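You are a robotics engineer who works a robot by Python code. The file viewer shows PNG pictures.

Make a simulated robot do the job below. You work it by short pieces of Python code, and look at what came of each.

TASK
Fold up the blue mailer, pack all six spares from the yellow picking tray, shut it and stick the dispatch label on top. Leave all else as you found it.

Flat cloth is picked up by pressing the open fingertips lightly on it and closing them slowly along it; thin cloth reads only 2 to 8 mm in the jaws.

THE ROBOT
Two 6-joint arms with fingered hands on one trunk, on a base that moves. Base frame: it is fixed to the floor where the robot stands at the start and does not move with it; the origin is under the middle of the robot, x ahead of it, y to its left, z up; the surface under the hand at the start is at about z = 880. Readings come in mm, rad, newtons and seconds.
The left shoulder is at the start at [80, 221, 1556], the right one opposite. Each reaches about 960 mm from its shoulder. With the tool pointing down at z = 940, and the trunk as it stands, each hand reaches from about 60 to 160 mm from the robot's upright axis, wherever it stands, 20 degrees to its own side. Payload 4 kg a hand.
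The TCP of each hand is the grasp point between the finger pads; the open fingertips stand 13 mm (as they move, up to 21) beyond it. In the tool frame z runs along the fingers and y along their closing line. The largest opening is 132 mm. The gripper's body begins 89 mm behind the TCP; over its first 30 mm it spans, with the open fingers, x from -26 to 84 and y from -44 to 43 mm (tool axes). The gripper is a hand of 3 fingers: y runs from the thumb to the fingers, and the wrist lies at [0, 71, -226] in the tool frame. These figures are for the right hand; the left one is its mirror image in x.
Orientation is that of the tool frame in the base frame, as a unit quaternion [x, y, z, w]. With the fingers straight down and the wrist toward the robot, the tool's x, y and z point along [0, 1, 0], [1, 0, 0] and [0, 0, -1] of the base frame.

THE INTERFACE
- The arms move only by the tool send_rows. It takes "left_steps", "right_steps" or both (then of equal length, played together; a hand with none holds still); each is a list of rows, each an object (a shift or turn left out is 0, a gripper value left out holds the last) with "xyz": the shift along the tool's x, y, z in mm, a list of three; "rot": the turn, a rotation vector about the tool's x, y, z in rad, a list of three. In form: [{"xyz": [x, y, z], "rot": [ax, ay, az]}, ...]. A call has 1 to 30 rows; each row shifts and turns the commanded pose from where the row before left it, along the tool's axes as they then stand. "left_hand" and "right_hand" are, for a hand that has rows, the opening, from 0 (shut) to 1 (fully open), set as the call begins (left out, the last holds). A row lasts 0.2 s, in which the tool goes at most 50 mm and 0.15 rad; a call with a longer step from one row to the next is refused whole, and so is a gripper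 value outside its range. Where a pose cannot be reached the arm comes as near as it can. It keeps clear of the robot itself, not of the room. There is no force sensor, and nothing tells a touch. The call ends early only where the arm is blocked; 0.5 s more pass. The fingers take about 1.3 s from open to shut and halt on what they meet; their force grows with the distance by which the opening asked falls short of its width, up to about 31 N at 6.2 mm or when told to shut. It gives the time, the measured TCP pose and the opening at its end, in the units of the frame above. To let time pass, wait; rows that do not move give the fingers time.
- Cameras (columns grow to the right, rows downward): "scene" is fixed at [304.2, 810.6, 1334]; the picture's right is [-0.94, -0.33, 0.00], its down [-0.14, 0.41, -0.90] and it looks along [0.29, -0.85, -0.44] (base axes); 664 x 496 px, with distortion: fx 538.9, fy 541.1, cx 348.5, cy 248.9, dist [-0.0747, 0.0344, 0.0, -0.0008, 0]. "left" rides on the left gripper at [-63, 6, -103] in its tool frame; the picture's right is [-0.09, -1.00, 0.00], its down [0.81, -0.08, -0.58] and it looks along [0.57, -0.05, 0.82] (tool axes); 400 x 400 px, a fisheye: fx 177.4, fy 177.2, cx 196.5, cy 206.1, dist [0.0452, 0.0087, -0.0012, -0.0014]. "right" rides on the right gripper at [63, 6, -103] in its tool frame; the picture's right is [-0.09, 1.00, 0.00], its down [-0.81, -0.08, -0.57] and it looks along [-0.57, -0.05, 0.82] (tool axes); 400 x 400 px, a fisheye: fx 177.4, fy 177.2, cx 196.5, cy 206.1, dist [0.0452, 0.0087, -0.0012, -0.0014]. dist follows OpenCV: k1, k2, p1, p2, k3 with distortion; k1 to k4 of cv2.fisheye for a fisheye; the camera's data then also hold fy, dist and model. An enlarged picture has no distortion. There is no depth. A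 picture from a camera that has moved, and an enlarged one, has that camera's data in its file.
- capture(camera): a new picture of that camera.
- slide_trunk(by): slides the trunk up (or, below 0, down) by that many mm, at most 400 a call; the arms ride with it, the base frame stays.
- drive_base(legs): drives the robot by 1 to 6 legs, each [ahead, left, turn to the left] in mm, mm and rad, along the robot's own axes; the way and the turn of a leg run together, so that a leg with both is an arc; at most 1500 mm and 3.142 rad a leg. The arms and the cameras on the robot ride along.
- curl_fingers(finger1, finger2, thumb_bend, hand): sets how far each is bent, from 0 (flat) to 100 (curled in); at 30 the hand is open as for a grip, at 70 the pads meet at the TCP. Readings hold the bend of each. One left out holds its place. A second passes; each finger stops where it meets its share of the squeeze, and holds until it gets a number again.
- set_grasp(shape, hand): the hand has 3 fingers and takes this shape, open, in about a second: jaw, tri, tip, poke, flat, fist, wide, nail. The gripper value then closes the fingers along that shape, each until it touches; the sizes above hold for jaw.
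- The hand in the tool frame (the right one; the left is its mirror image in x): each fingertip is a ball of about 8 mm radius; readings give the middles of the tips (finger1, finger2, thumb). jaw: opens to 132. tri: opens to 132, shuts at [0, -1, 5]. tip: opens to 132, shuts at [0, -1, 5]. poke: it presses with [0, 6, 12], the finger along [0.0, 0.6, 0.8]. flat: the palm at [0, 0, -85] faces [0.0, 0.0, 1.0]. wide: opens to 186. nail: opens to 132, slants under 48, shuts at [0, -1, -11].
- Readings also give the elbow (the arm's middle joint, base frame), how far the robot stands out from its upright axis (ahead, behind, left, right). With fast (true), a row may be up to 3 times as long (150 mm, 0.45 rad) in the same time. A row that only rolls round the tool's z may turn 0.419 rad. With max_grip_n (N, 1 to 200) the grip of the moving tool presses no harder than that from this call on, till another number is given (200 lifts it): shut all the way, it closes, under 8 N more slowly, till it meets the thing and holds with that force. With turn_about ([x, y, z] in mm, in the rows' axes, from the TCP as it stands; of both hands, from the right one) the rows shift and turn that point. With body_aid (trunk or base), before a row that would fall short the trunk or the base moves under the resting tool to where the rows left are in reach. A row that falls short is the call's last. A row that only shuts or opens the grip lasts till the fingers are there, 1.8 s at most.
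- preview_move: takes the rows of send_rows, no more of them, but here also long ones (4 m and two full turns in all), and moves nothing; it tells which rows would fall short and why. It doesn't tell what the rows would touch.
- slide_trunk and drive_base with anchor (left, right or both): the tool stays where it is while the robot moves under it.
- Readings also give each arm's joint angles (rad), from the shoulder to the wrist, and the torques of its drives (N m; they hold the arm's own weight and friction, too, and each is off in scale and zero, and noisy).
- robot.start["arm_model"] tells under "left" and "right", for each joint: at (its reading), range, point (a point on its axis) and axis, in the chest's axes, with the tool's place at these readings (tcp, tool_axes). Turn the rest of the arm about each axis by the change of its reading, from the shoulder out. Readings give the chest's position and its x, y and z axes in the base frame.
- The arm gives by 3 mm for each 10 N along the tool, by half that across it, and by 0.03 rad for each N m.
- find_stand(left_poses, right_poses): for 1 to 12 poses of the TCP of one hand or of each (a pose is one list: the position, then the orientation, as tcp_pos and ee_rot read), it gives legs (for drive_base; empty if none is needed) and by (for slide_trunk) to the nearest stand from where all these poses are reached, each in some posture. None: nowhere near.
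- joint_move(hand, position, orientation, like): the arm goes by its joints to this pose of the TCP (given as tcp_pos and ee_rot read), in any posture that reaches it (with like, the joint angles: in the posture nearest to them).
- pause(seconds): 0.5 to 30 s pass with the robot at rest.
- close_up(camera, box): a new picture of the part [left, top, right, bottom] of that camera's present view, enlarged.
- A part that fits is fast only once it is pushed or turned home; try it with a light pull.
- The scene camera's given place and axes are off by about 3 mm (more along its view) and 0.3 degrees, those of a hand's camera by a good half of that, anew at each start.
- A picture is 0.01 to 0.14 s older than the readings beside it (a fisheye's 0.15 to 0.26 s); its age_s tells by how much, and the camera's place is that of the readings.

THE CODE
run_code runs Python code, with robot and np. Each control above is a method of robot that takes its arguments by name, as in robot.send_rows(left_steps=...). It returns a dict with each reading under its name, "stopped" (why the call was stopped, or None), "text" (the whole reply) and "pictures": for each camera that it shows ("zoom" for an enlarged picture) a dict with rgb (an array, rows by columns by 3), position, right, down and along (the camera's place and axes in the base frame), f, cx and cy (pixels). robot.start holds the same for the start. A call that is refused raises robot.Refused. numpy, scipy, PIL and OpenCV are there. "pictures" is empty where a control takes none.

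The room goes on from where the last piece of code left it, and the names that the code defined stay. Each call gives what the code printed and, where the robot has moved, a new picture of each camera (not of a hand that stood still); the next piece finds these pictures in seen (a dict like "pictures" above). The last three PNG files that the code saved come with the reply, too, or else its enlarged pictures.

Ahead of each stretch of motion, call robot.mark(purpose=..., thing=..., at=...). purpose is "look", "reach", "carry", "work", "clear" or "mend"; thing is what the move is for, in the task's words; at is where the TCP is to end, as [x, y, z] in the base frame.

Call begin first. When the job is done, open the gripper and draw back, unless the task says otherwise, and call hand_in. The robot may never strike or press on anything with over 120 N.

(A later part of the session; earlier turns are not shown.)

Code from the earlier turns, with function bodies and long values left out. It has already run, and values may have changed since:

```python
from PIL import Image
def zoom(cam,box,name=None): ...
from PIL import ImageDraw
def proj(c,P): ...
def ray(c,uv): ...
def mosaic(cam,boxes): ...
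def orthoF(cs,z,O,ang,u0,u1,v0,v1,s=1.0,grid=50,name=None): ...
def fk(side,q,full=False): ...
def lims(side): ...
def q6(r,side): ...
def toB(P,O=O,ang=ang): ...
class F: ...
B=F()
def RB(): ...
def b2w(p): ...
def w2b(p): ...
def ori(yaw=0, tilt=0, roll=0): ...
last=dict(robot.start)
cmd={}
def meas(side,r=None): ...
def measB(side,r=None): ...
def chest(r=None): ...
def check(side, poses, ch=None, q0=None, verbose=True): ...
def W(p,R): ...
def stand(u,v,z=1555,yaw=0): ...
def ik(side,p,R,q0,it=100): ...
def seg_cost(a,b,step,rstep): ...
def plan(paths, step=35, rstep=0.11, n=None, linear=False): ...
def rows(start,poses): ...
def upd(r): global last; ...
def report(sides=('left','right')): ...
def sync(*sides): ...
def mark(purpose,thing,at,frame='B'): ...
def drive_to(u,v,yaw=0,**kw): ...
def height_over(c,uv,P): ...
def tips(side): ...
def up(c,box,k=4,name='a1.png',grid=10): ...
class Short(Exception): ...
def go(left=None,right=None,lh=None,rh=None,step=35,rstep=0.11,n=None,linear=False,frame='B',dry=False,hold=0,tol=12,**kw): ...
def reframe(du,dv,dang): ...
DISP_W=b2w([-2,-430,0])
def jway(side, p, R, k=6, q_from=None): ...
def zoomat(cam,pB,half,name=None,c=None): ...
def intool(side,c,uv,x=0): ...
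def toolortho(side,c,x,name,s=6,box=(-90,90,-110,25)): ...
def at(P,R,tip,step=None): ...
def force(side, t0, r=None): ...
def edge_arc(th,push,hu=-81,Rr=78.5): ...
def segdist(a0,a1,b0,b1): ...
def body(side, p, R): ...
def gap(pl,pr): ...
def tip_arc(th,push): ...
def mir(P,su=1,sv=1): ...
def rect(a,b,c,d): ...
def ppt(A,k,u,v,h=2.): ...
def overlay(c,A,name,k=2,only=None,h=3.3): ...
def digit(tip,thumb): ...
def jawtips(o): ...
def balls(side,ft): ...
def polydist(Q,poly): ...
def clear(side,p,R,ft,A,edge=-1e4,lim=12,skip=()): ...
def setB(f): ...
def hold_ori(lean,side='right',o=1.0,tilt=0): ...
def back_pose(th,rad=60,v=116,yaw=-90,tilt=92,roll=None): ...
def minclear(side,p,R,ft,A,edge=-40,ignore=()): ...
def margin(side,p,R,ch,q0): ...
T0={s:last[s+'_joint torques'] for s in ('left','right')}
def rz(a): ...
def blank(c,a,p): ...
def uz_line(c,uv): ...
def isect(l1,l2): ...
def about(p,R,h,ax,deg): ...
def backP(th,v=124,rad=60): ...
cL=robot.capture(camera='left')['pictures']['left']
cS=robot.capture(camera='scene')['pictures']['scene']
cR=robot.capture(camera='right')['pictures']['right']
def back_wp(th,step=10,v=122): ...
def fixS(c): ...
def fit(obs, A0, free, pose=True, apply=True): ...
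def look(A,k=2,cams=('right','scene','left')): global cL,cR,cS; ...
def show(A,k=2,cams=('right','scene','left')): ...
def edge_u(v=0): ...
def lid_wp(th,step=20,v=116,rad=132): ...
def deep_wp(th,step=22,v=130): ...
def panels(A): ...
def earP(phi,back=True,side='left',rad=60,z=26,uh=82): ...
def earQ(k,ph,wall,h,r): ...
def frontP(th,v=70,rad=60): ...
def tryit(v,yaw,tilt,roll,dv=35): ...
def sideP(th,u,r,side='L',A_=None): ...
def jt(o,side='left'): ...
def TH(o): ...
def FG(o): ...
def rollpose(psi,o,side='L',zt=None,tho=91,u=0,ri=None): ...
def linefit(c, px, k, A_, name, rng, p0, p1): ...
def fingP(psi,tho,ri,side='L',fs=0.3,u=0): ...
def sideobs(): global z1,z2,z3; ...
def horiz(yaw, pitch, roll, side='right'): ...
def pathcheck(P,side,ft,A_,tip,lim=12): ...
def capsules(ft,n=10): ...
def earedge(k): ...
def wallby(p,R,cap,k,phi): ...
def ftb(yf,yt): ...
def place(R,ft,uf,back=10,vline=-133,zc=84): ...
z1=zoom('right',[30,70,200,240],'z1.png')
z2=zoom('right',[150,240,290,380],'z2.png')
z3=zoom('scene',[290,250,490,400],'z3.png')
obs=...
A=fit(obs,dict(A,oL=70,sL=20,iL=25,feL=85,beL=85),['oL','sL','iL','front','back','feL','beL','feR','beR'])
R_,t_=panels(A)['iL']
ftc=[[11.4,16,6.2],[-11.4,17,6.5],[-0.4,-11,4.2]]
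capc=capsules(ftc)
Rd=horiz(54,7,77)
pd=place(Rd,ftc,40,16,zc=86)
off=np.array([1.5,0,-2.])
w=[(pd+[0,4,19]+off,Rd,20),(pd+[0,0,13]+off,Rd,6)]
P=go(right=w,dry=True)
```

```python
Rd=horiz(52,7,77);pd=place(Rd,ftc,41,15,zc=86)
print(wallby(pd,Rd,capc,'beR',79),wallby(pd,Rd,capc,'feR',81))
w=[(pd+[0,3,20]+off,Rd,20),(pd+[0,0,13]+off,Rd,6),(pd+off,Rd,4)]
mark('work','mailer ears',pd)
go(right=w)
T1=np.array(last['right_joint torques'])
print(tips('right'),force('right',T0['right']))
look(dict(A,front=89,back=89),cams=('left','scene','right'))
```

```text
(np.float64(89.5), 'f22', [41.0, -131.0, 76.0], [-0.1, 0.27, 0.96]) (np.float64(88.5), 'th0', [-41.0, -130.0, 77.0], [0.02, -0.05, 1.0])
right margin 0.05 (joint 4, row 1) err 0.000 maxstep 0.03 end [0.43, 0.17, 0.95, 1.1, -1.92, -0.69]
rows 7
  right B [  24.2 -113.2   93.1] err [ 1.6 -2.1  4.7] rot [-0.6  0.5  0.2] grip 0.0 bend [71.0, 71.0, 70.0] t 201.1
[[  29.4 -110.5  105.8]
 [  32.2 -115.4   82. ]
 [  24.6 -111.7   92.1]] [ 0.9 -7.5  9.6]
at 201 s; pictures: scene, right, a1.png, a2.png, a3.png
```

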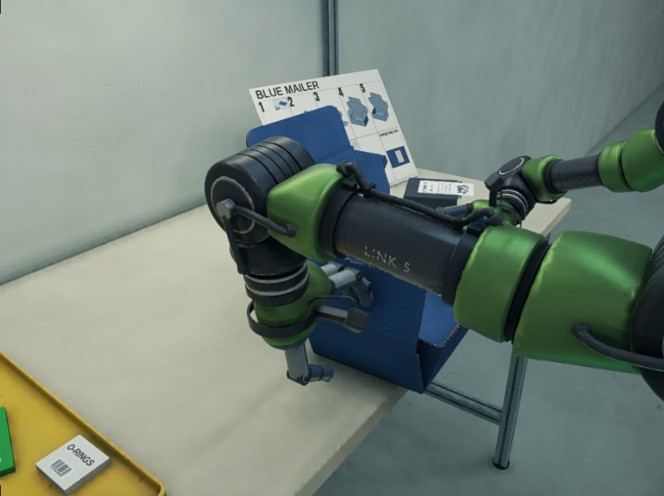

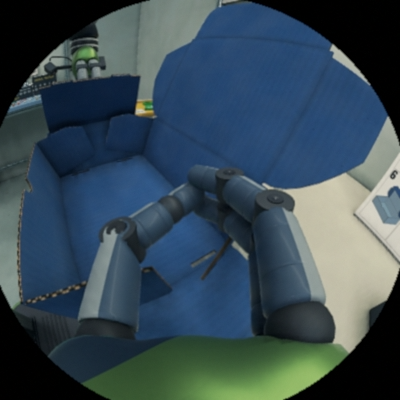

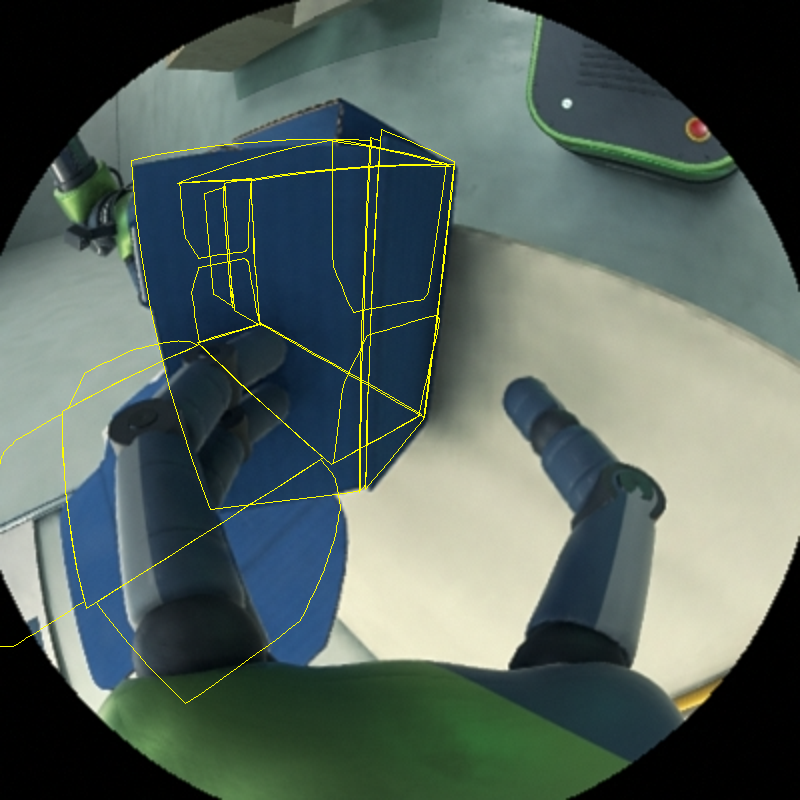

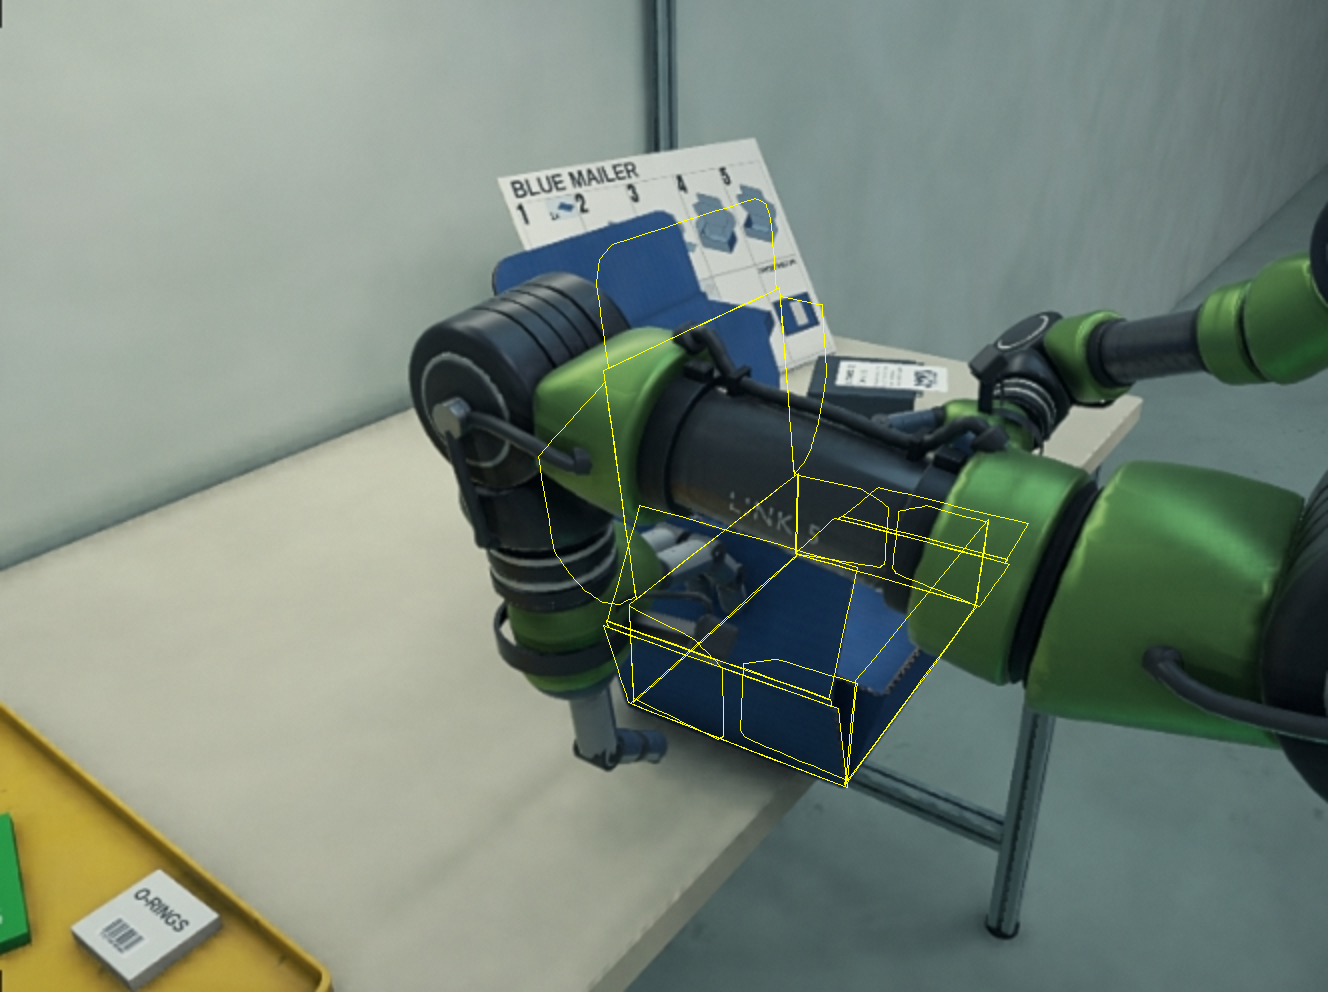

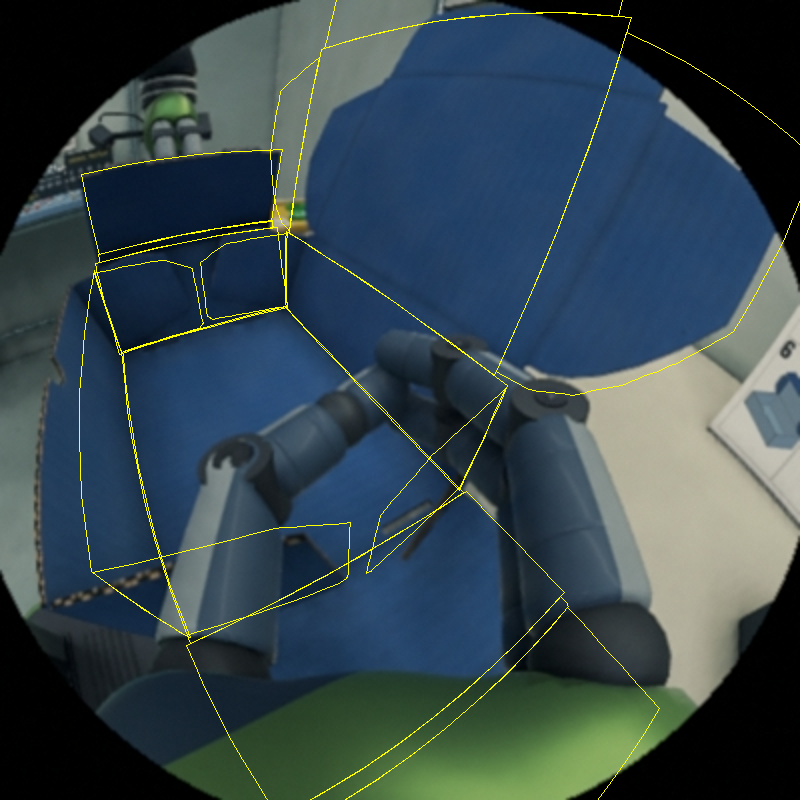

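```python
z1=zoom('right',[120,160,300,340],'z1.png');z2=zoom('right',[10,220,170,380],'z2.png')
for z,n in ((z1,'z1.png'),(z2,'z2.png')): Image.fromarray(np.clip((z['rgb']/255.)**0.7*255,0,255).astype(np.uint8)).resize((800,800),Image.BICUBIC).save(n)
z3=zoom('left',[0,50,110,160],'z3.png')
print(last['right_fingertips'])
```

```text
[[12.4, 5.4, 3.6], [-12.0, 5.1, 4.7], [-0.6, -0.8, 1.6]]
at 201 s; pictures: z1.png, z2.png, z3.png
```

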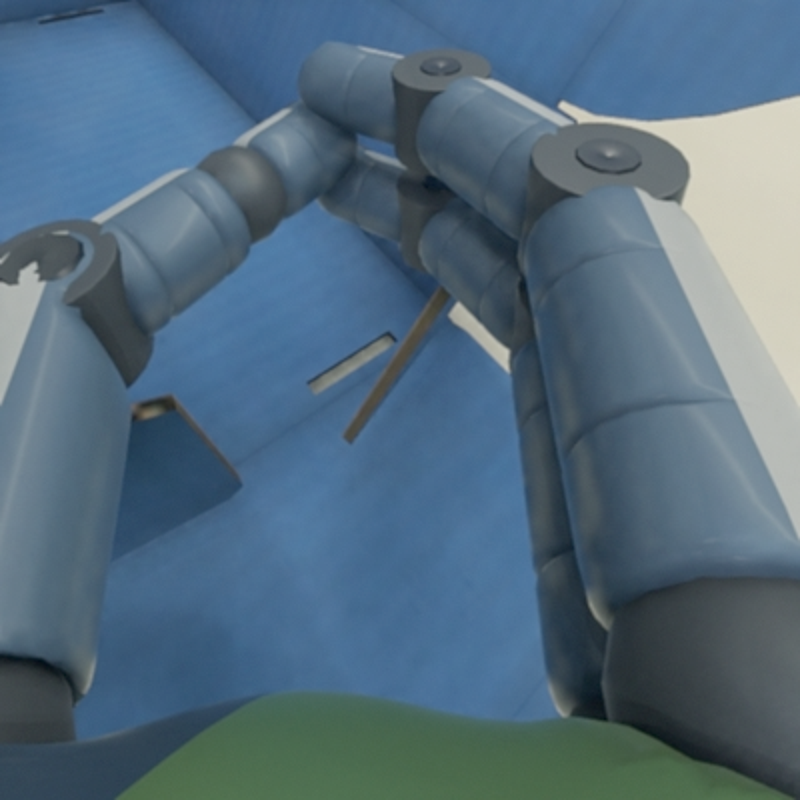

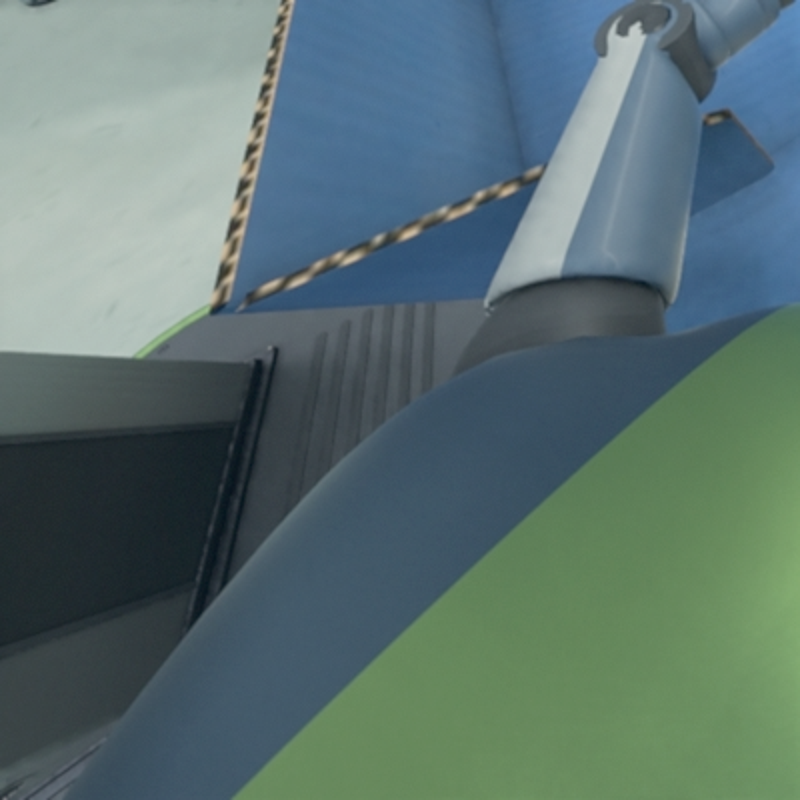

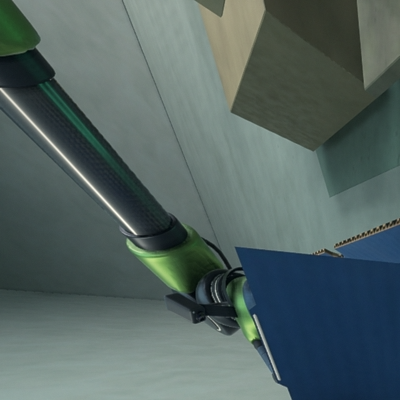

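```python
obs=[(z1,2,(348,440),'beR',88,-201,1.5),(z1,2,(173,398),'feR',-141,-201,1.5),(z1,2,(241,484),'feR',-88,-201,1.5),(z1,2,(393,337),'base',59,-120.5,3),(z1,2,(312,388),'base',26,-120.5,3),(z2,2,(216,310),'front',-160,-123,1.5),(z2,2,(240,306),'feR',-158,-124,1.5),
  (cL,2,(339,99),'front',-160,123,1.5),(cL,2,(458,163),'oL',-83,126,0.5),(cR,2,(663,100),'flap',317,-110,3),(z1,2,(562,101),'back',160,-123,2),(cS,2,(698,291),'flap',317,-110,3)]
A2=fit(obs,A,['front','back','feR','beR','lid'],apply=False)
pb,Rb=measB('right');ftm=last['right_fingertips'];capm=capsules(ftm)
print(wallby(pb,Rb,capm,'beR',A2['beR']),wallby(pb,Rb,capm,'feR',A2['feR']))
print(clear('right',pb,Rb,ftm,A2,lim=15))
for i in (1,2): print((pb+digit(ftm[i],i==2)@Rb.T).round())
for k,s in (('feR',-1),('beR',1)): print(k,[ppt(A2,k,s*a,-b).round().tolist() for a,b in ((158,123),(154,177),(141,201),(84,197))])
I=Image.fromarray(cR['rgb']).resize((1000,1000),Image.BICUBIC);d=ImageDraw.Draw(I)
for i in range(3):
    uv=proj(cR,b2w(pb+digit(ftm[i],i==2)@Rb.T))*2.5;d.line([tuple(x) for x in uv],fill=(255,0,0))
    for x in uv: d.ellipse([x[0]-4,x[1]-4,x[0]+4,x[1]+4],fill=(255,0,0))
I.save('z1.png')
```

```text
pose [ 1.4 -0.4  0.1] {'back': 71.1, 'lid': -3.8, 'beL': 83.4, 'wL': 0.6, 'front': 74.1, 'feL': 91.5, 'oL': 72.2, 'sL': -1.1, 'iL': 45.7, 'feR': 78.2, 'beR': 72.9} res [0.3 1.  1.9 0.5 0.5 1.4 1.1 2.4 0.4 4.6 7.5 6. ]
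(np.float64(86.5), 'f21', [37.0, -138.0, 78.0], [0.01, 0.09, 1.0]) (np.float64(80.5), 'th0', [-38.0, -135.0, 82.0], [0.35, -0.02, 0.94])
f21-beR:-5 f22-beR:-3 th0-feR:-2 th1-feR:2 f20-beR:13
[[  -4. -202.  100.]
 [  29. -168.   95.]
 [  37. -137.   88.]
 [  32. -115.   82.]]
[[ -55. -163.   97.]
 [ -28. -127.   91.]
 [   1. -118.   91.]
 [  25. -112.   92.]]
feR [[-102.0, -123.0, 76.0], [-50.0, -134.0, 87.0], [-24.0, -139.0, 81.0], [-12.0, -138.0, 25.0]]
beR [[106.0, -123.0, 75.0], [56.0, -139.0, 88.0], [30.0, -146.0, 83.0], [15.0, -145.0, 28.0]]
at 201 s; pictures: z1.png
```

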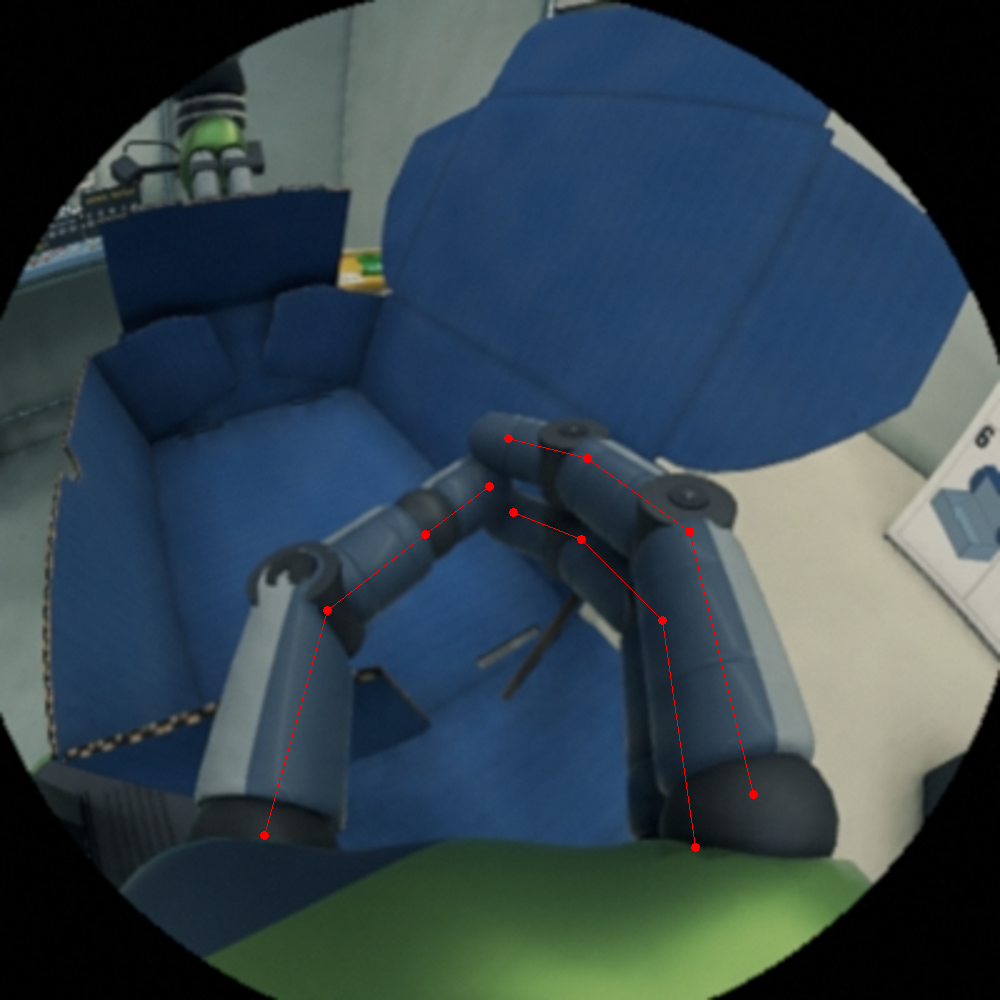

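```python
reframe(1.2,-0.3,0.1);A=A2
pr,Rr=w2b(cmd['right'][0]),RB().T@cmd['right'][1];print(pr)
ftl=last['left_fingertips'];THm=np.array(ftl[2])
Rp=ori(-88,86,22)
wl=[at([-15,222,62],ori(-90,58,4),THm,25),at([-85,205,62],ori(-89,78,16),THm),at([-122,160,60],Rp,THm),at([-120,108,58],Rp,THm,25)]
wr=[(pr+[3,0,14],Rr),(pr+[22,3,16],Rr),(pr+[23,4,12],Rr),(pr+[22,4,4],Rr)]
P=go(left=wl,right=wr,dry=True)
pathcheck(P,'left',ftl,A,THm,lim=18)
pathcheck(P,'right',ftm,A,np.zeros(3),lim=10)
x=at([-90,108,58],Rp,THm);print(clear('left',*x,ftl,dict(A,front=90),lim=20))
```

```text
[  21.2 -110.9   88.4]
left margin 0.35 (joint 4, row 0) err 0.000 maxstep 0.13 end [0.2, -0.42, 1.7, 0.92, -1.2, -2.15]
right margin 0.06 (joint 4, row 1) err 0.000 maxstep 0.02 end [0.4, 0.22, 0.9, 1.12, -1.89, -0.68]
rows 10 every row is in reach
left fingertips at the last pose, as now bent (base frame): [[304.0, 277.0, 1024.0], [326.0, 274.0, 1033.0], [351.0, 277.0, 939.0]]
right fingertips at the last pose, as now bent (base frame): [[470.0, 35.0, 986.0], [471.0, 29.0, 963.0], [465.0, 35.0, 973.0]]
0 [ -2. 220.  60.] f12-iL:16 f22-iL:17 252
1 [-12. 222.  62.]  262
2 [-24. 221.  62.]  269
3 [-40. 219.  62.]  277
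4 [-61. 214.  62.]  285
5 [-83. 206.  62.]  293
6 [-109.  185.   61.]  289
7 [-123.  156.   60.]  270
8 [-123.  134.   59.]  251
9 [-120.  108.   58.] th2-front:12 th1-front:14 th2-feL:14 th1-feL:15 227
0 [  22. -111.   96.] f21-beR:-1 th0-feR:0 f22-beR:1 th1-feR:5 252
1 [  24. -111.  102.] f21-beR:4 f22-beR:5 th0-feR:6 th1-feR:10 262
2 [  27. -111.  103.] f21-beR:5 f22-beR:5 th0-feR:7 269
3 [  33. -110.  104.] f21-beR:4 f22-beR:5 th0-feR:9 277
4 [  39. -109.  104.] f21-beR:3 f22-beR:4 285
5 [  43. -108.  104.] f21-beR:3 f22-beR:4 293
6 [  44. -107.  103.] f21-beR:1 f22-beR:3 289
7 [  44. -107.  100.] f21-beR:-2 f22-beR:0 th0-feR:8 270
8 [  44. -107.   96.] f21-beR:-5 f22-beR:-2 th0-feR:5 251
9 [  43. -107.   92.] f21-beR:-9 f22-beR:-3 th0-feR:1 f20-beR:10 227
th1-oL:-3 th2-front:-1 th2-feL:0 th2-oL:2 th1-front:3 th1-feL:3
at 201 s; pictures: scene
```

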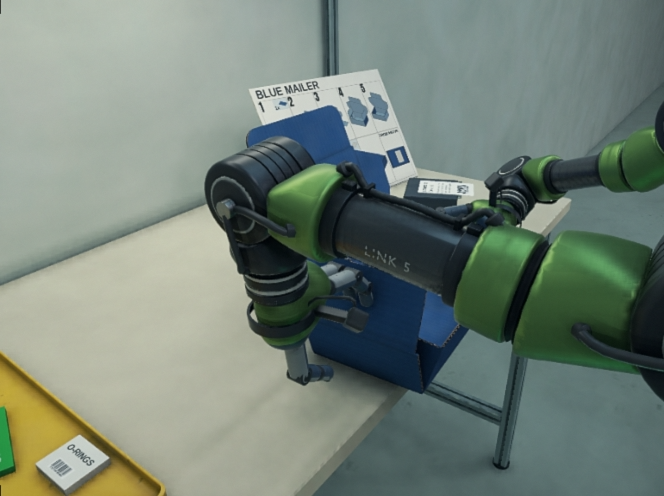

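```python
Rp=ori(-82,90,20)
wl=[at([-15,222,62],ori(-90,58,4),THm,25),at([-85,205,62],ori(-87,80,14),THm),at([-122,160,60],Rp,THm),at([-119,106,58],Rp,THm,25)]
print(clear('left',*at([-90,106,58],Rp,THm),ftl,dict(A,front=90),lim=20))
mark('reach','mailer front wall',wl[-1][0])
go(left=wl,right=wr)
print(tips('right'),force('right',T0['right']),tips('left'))
look(A,cams=('left','scene','right'))
```

```text
th2-front:-1 th1-oL:0 th2-feL:2 th1-front:3 th1-feL:3 th2-oL:4
left margin 0.35 (joint 4, row 0) err 0.000 maxstep 0.15 end [0.21, -0.43, 1.67, 0.99, -1.16, -2.13]
right margin 0.06 (joint 4, row 1) err 0.000 maxstep 0.02 end [0.4, 0.22, 0.9, 1.12, -1.89, -0.68]
rows 10
  left B [-137.   106.3  103.8] err [-1.  -1.3 -1. ] rot [ 0.1  0.  -0.1] grip 79.5 bend [46.0, 46.0, 46.0] t 204.5
  right B [  39.9 -107.7   94.9] err [-3.2 -0.8  2.5] rot [-0.4 -0.2  0.2] grip 0.0 bend [71.0, 71.0, 70.0] t 204.5
[[  45.  -105.   107.7]
 [  48.1 -109.8   83.9]
 [  40.1 -105.3   93.9]] [-1.4 -3.4  1.5] [[-162.8   96.3  143.7]
 [-141.1  101.3  152.9]
 [-120.   104.7   56.9]]
at 204 s; pictures: scene, right, left, a1.png, a2.png, a3.png
```

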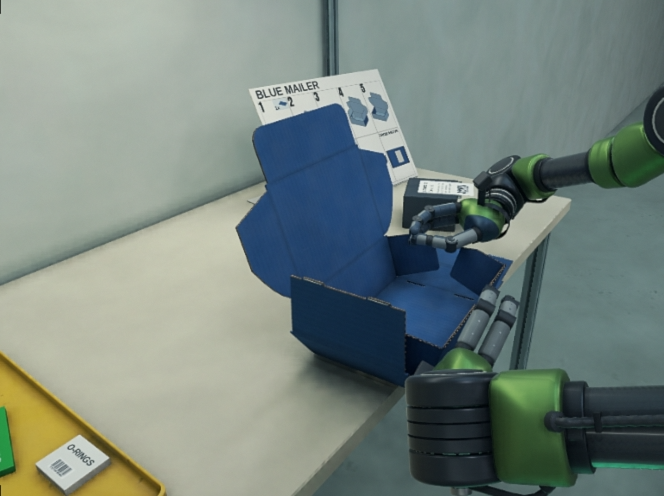

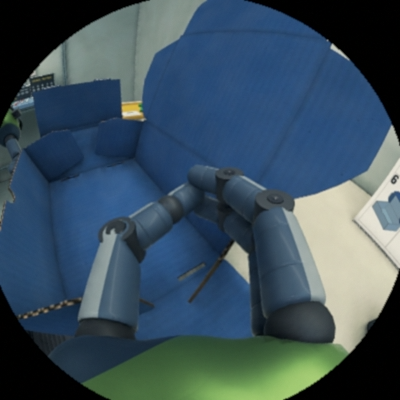

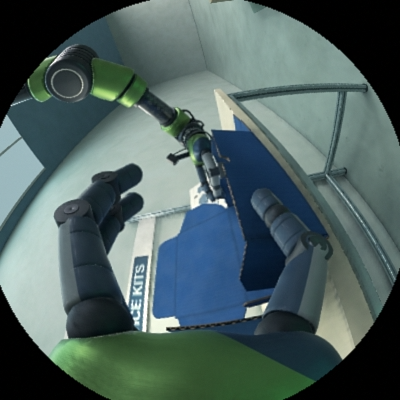

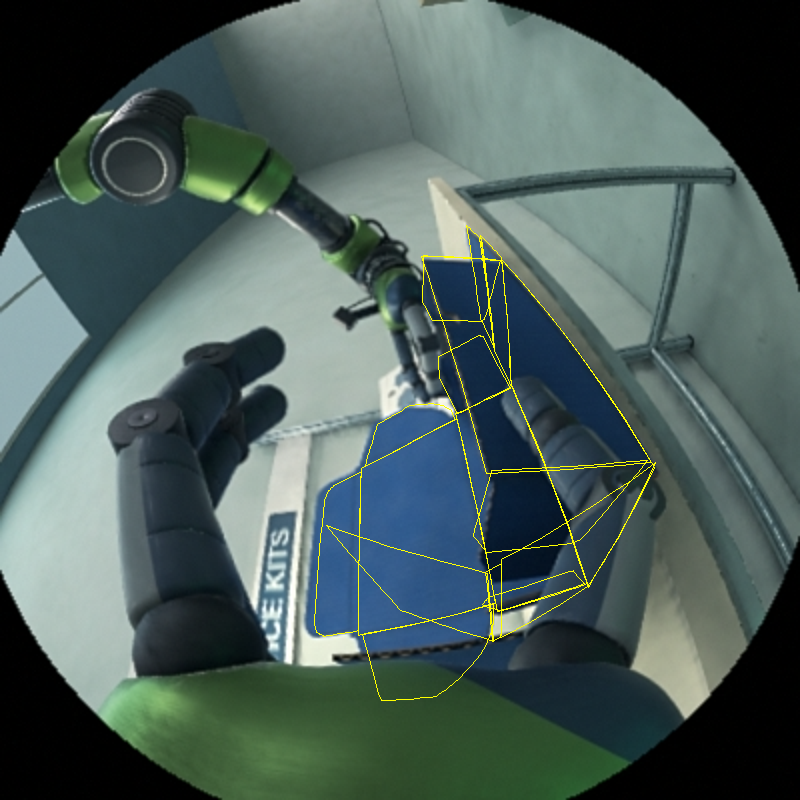

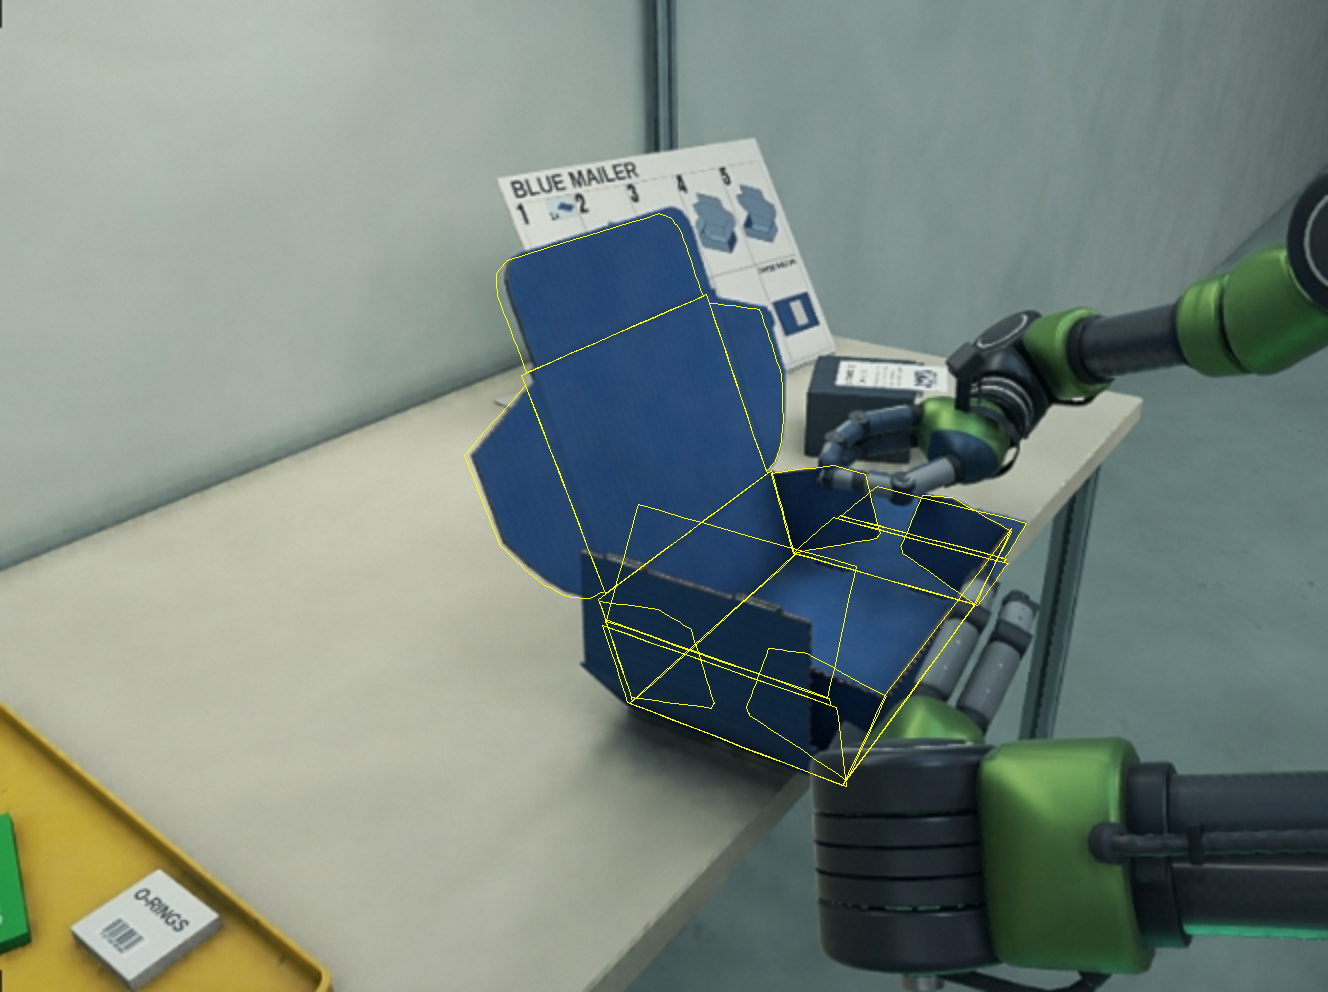

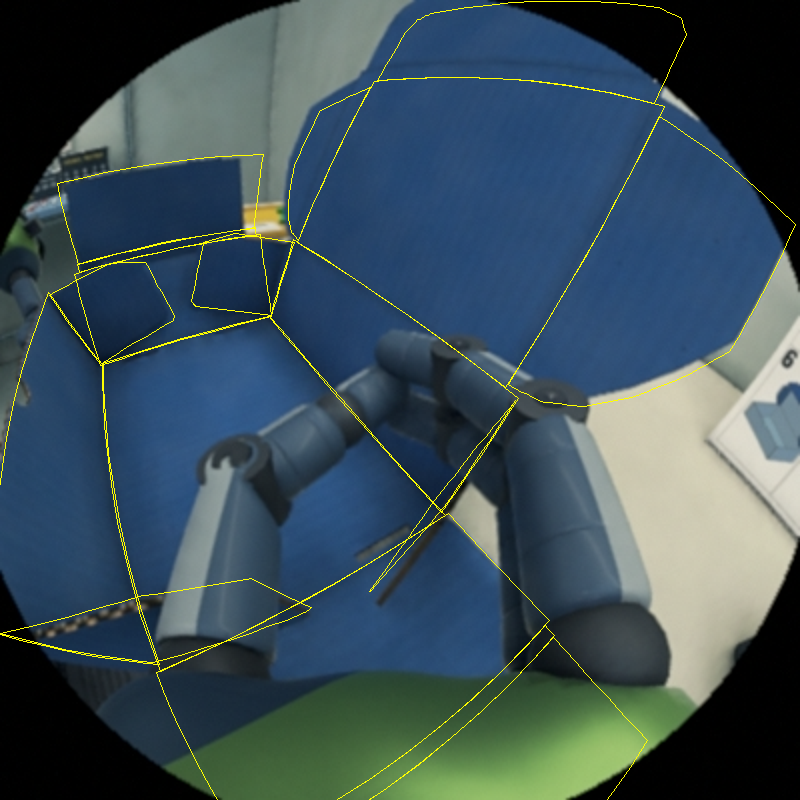

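```python
z3=zoom('scene',[380,185,520,290],'z3.png')
Image.fromarray(np.clip((z3['rgb']/255.)**0.7*255,0,255).astype(np.uint8)).resize((1328,996),Image.BICUBIC).save('z3.png')
```

```text
at 204 s; pictures: z3.png
```

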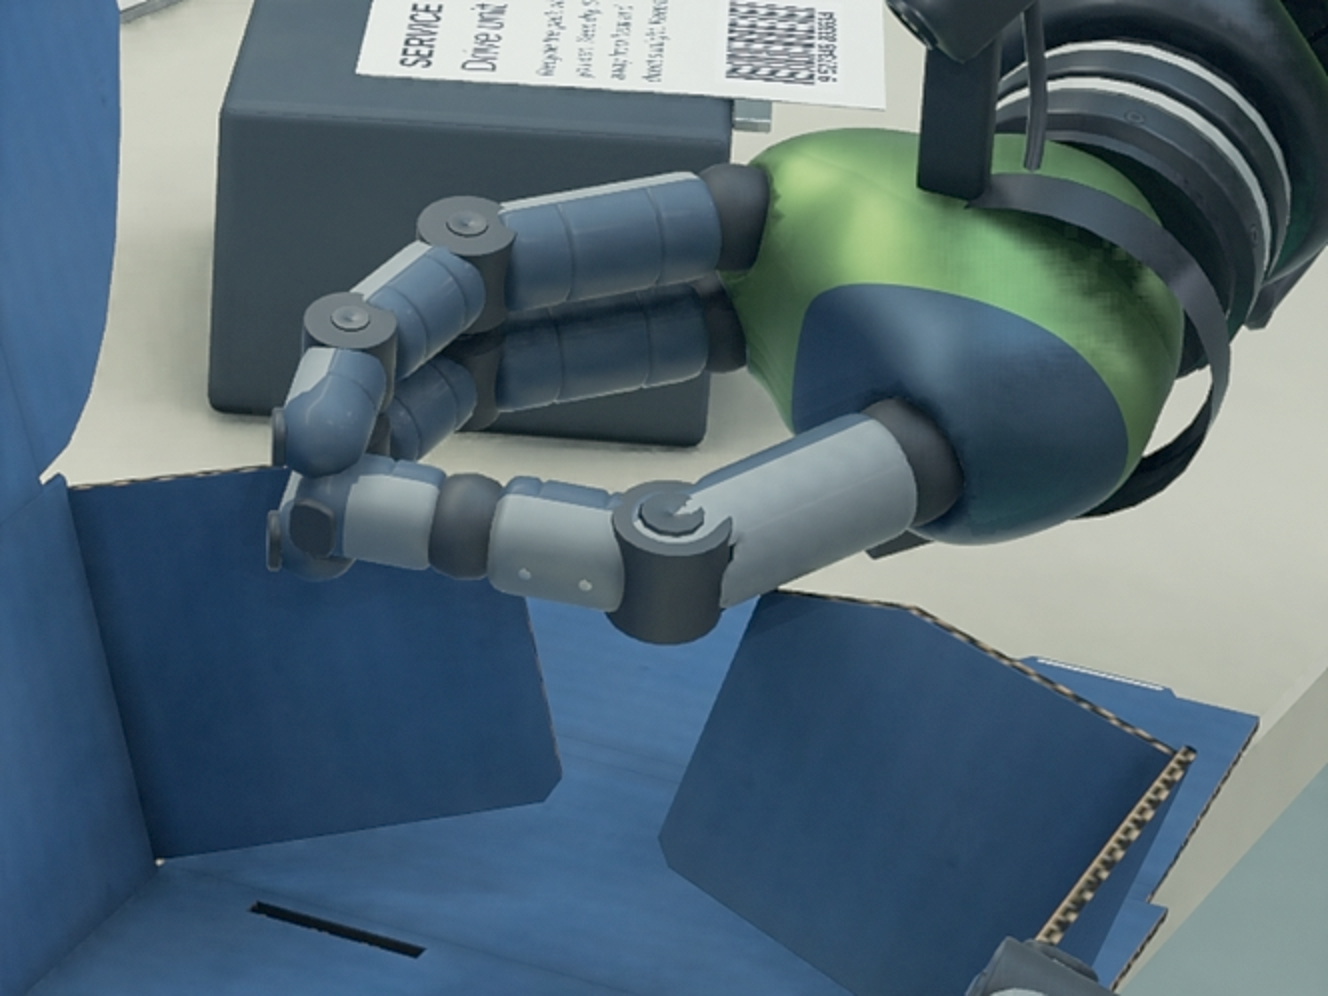

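```python
p1=w2b(cmd['right'][0])
wr=[(p1+[0,0,-3],Rr),(p1+[-1,0,-3.5],Rr),(p1+[-3,0,-4.5],Rr),(p1+[-12,2,-8.5],Rr),(p1+[-20,3,-13],Rr)]
wl=[at([-110,106,58],Rp,THm,10),at([-98,106,59],Rp,THm,8),at([-91,106,60],Rp,THm,6),at([-90,106,60],Rp,THm),at([-90,106,60],Rp,THm)]
wr=[(a,b,6) for a,b in wr]
mark('work','mailer walls',wl[-1][0])
go(left=wl,right=wr)
print(tips('right'),force('right',T0['right']),tips('left'))
look(dict(A,front=89,back=89,oL=52,sL=0,iL=38),cams=('left','scene','right'))
```

```text
left margin 0.75 (joint 1, row 0) err 0.000 maxstep 0.02 end [0.19, -0.36, 1.63, 0.98, -1.16, -2.09]
right margin 0.12 (joint 4, row 6) err 0.000 maxstep 0.01 end [0.41, 0.19, 0.9, 1.1, -1.89, -0.72]
rows 7
  left B [-107.3  106.7  108. ] err [-0.2 -0.9  1.2] rot [ 0.1 -0.   0. ] grip 79.4 bend [46.0, 46.0, 46.0] t 206.6
  right B [  21.  -103.9   81.2] err [-2.2 -0.1  1.8] rot [-0.2  0.4  0.3] grip 0.0 bend [71.0, 72.0, 70.0] t 206.6
[[  26.9 -100.3   93.6]
 [  29.  -106.    70.1]
 [  21.1 -101.5   80.2]] [-0.5 -3.2 -2.3] [[-133.1   96.7  147.8]
 [-111.4  101.7  157.1]
 [ -90.2  105.2   61.2]]
at 207 s; pictures: scene, right, left, a1.png, a2.png, a3.png
```

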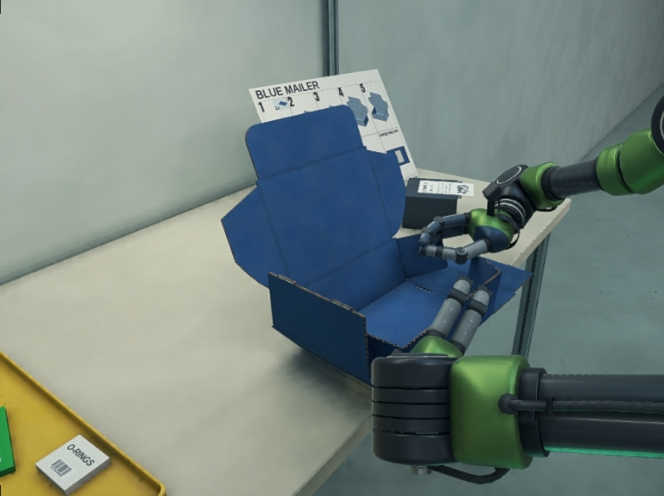

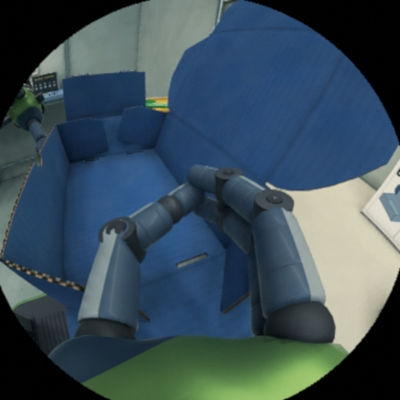

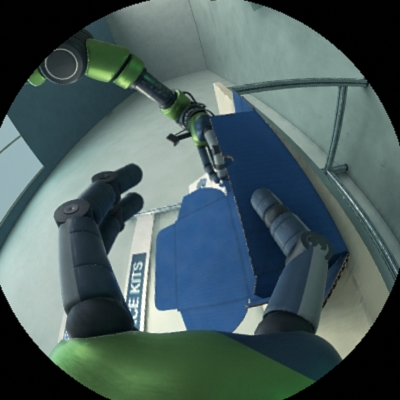

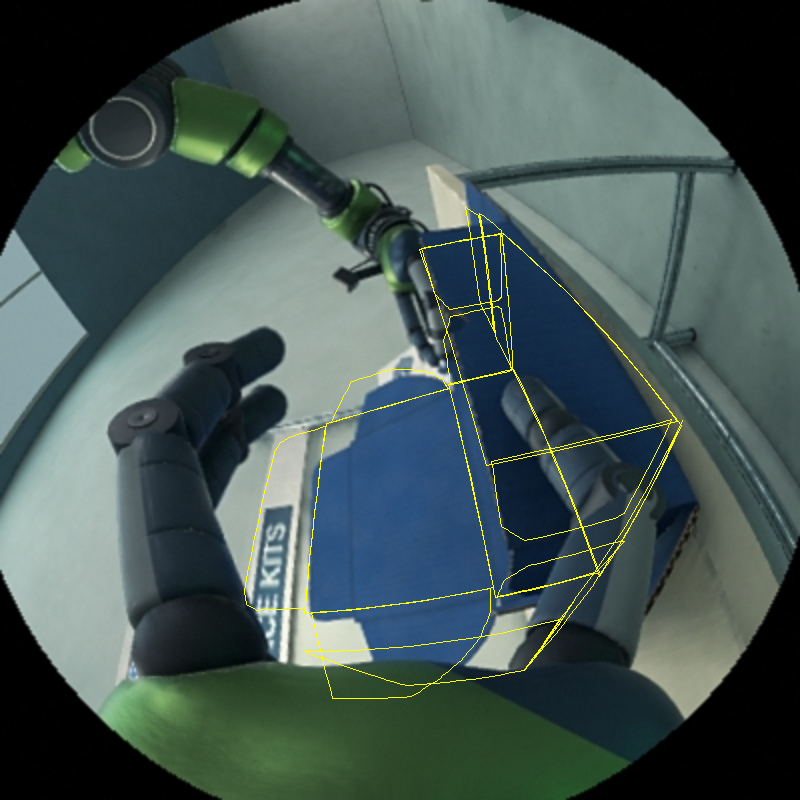

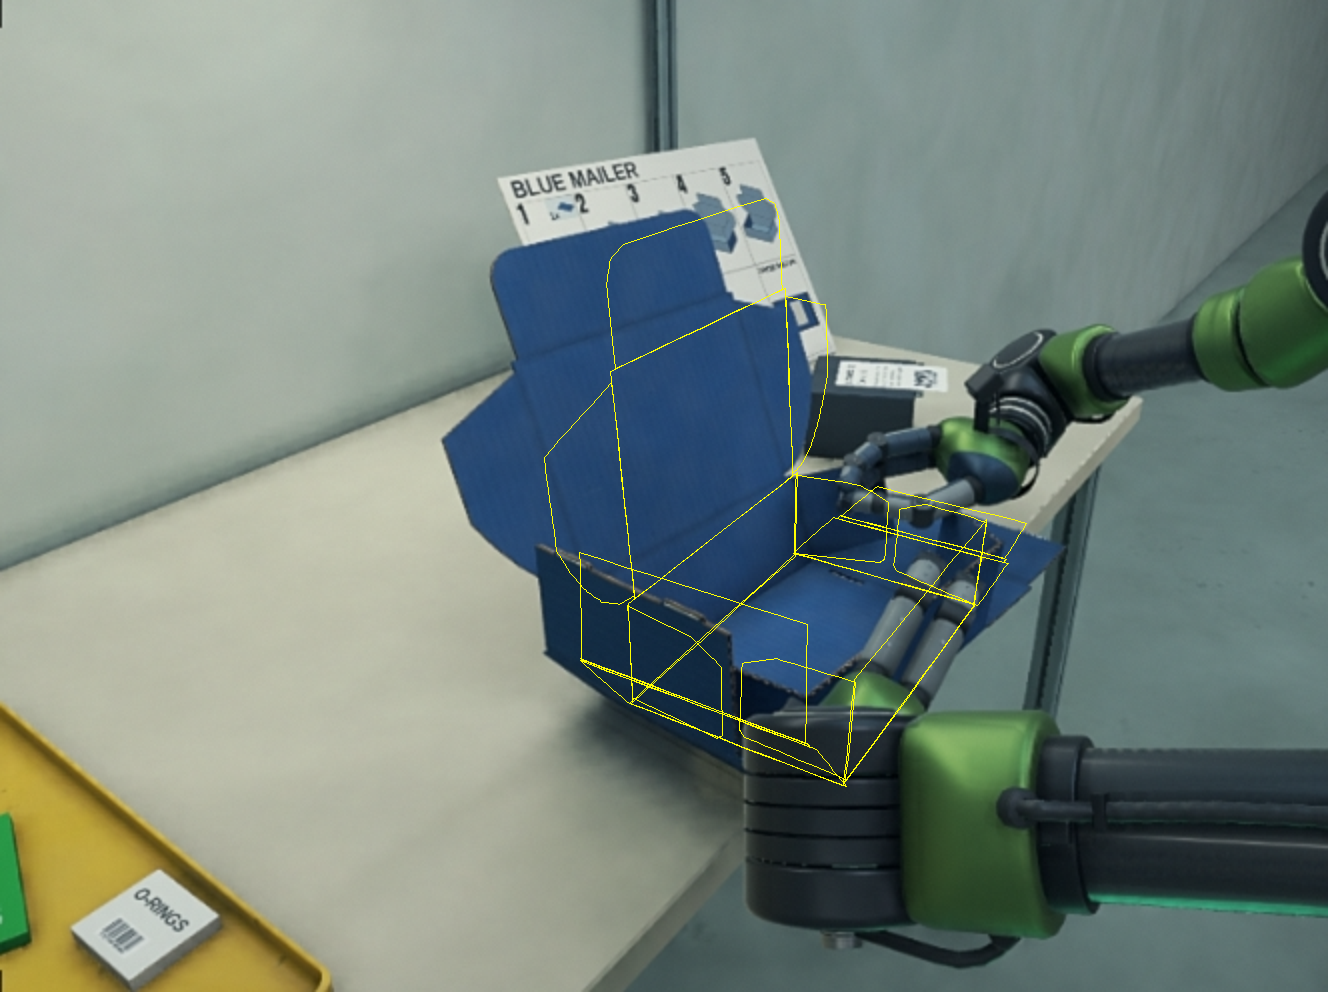

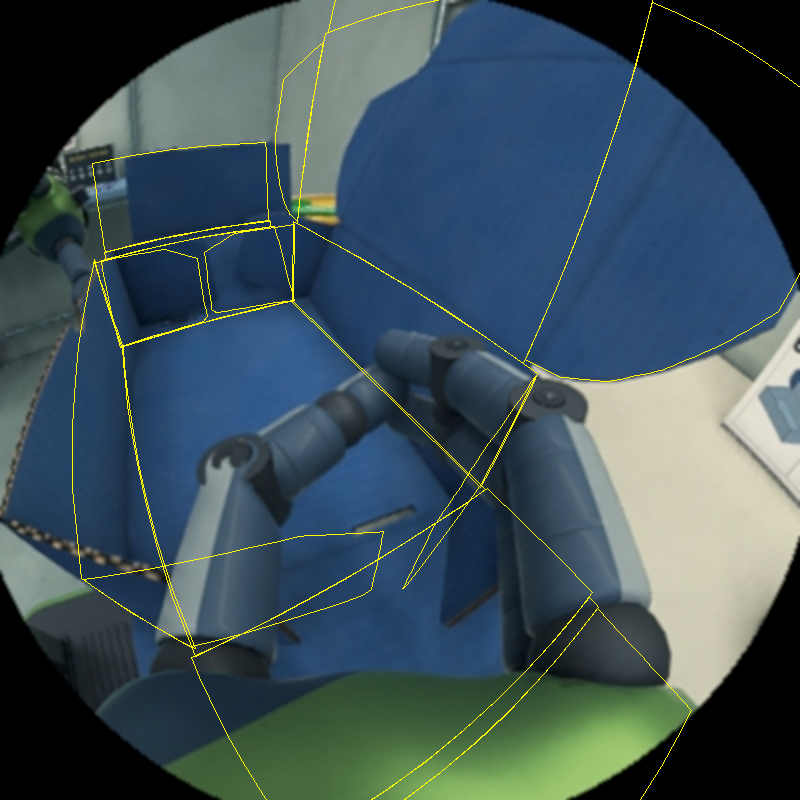

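```python
obs=[(cS,2,(443,439),'wL',287,186),(cS,2,(511,363),'flap',317,110),(cS,2,(731,292),'flap',317,-110),(cS,2,(537,545),'iL',75,290,2),(cS,2,(731,632),'iL',-75,290,2),(cS,2,(545,654),'oL',83,206,1),(cS,2,(1064,550),'iR',-75,-290),(cS,2,(815,695),'front',-160,123,1.5),(cS,2,(1002,540),'front',-160,-123,1.5),(cS,2,(787,473),'back',160,-123,2),
 (cR,2,(414,509),'base',59,-120.5),(cR,2,(354,530),'base',26,-120.5),(cR,2,(445,627),'beR',88,-201,1.5),(cR,2,(297,641),'feR',-88,-201,1.5),(cR,2,(4,516),'front',-160,-123,1.5),(cR,2,(127,152),'iL',-75,290),(cR,2,(289,143),'iL',75,290),(cR,2,(310,297),'base',81,123),(cR,2,(335,223),'back',160,123),
 (cL,2,(697,506),'oL',-83,126,1),(cL,2,(508,551),'front',-160,123,1.5),(cL,2,(467,181),'iR',-75,-290)]
A=fit(obs,dict(A,oL=52,sL=0,iL=38,beR=55,feR=60),['front','back','lid','feR','beR','oL','iL'])
print(tips('left'),tips('right'),edge_u(-200),edge_u(0),edge_u(200),w2b([*DISP_W[:2],880]),np.degrees(B.ang),w2b([*last['robot x, y, heading'][:2],880]))
print(clear('right',*measB('right'),last['right_fingertips'],A,lim=20),'|',clear('left',*measB('left'),last['left_fingertips'],A,lim=20))
show(A,cams=('left','scene','right'))
```

```text
pose [ 0.5 15.5 -8.6] {'back': 71.6, 'lid': -4.0, 'beL': 83.4, 'wL': 0.6, 'front': 85.3, 'feL': 91.5, 'oL': 52.6, 'sL': 0, 'iL': 34.2, 'feR': 58.9, 'beR': 42.8} res [2.  6.8 4.7 0.4 1.6 1.8 1.6 1.8 3.  4.4 1.3 1.  1.7 3.2 1.6 3.3 1.9 1.  1.1 2.9 0.5 4.3]
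[[-144.3   60.2  147.8]
 [-123.6   68.5  157.1]
 [-103.1   75.    61.2]] [[  43.4 -110.6   93.6]
 [  46.3 -115.9   70.1]
 [  37.8 -112.7   80.2]] -39.312296556647816 -57.570140814157554 -75.8279850716673 [ 199.3 -390.5    0. ] -21.21602950922697 [-476.9   -1.8    0. ]
f20-beR:-4 f21-beR:-3 th0-feR:0 palm-feR:14 th1-feR:16 f22-beR:16 | th2-front:8 th1-front:12 th0-front:18 th1-feL:18 th0-feL:19
at 207 s; pictures: a1.png, a2.png, a3.png
```

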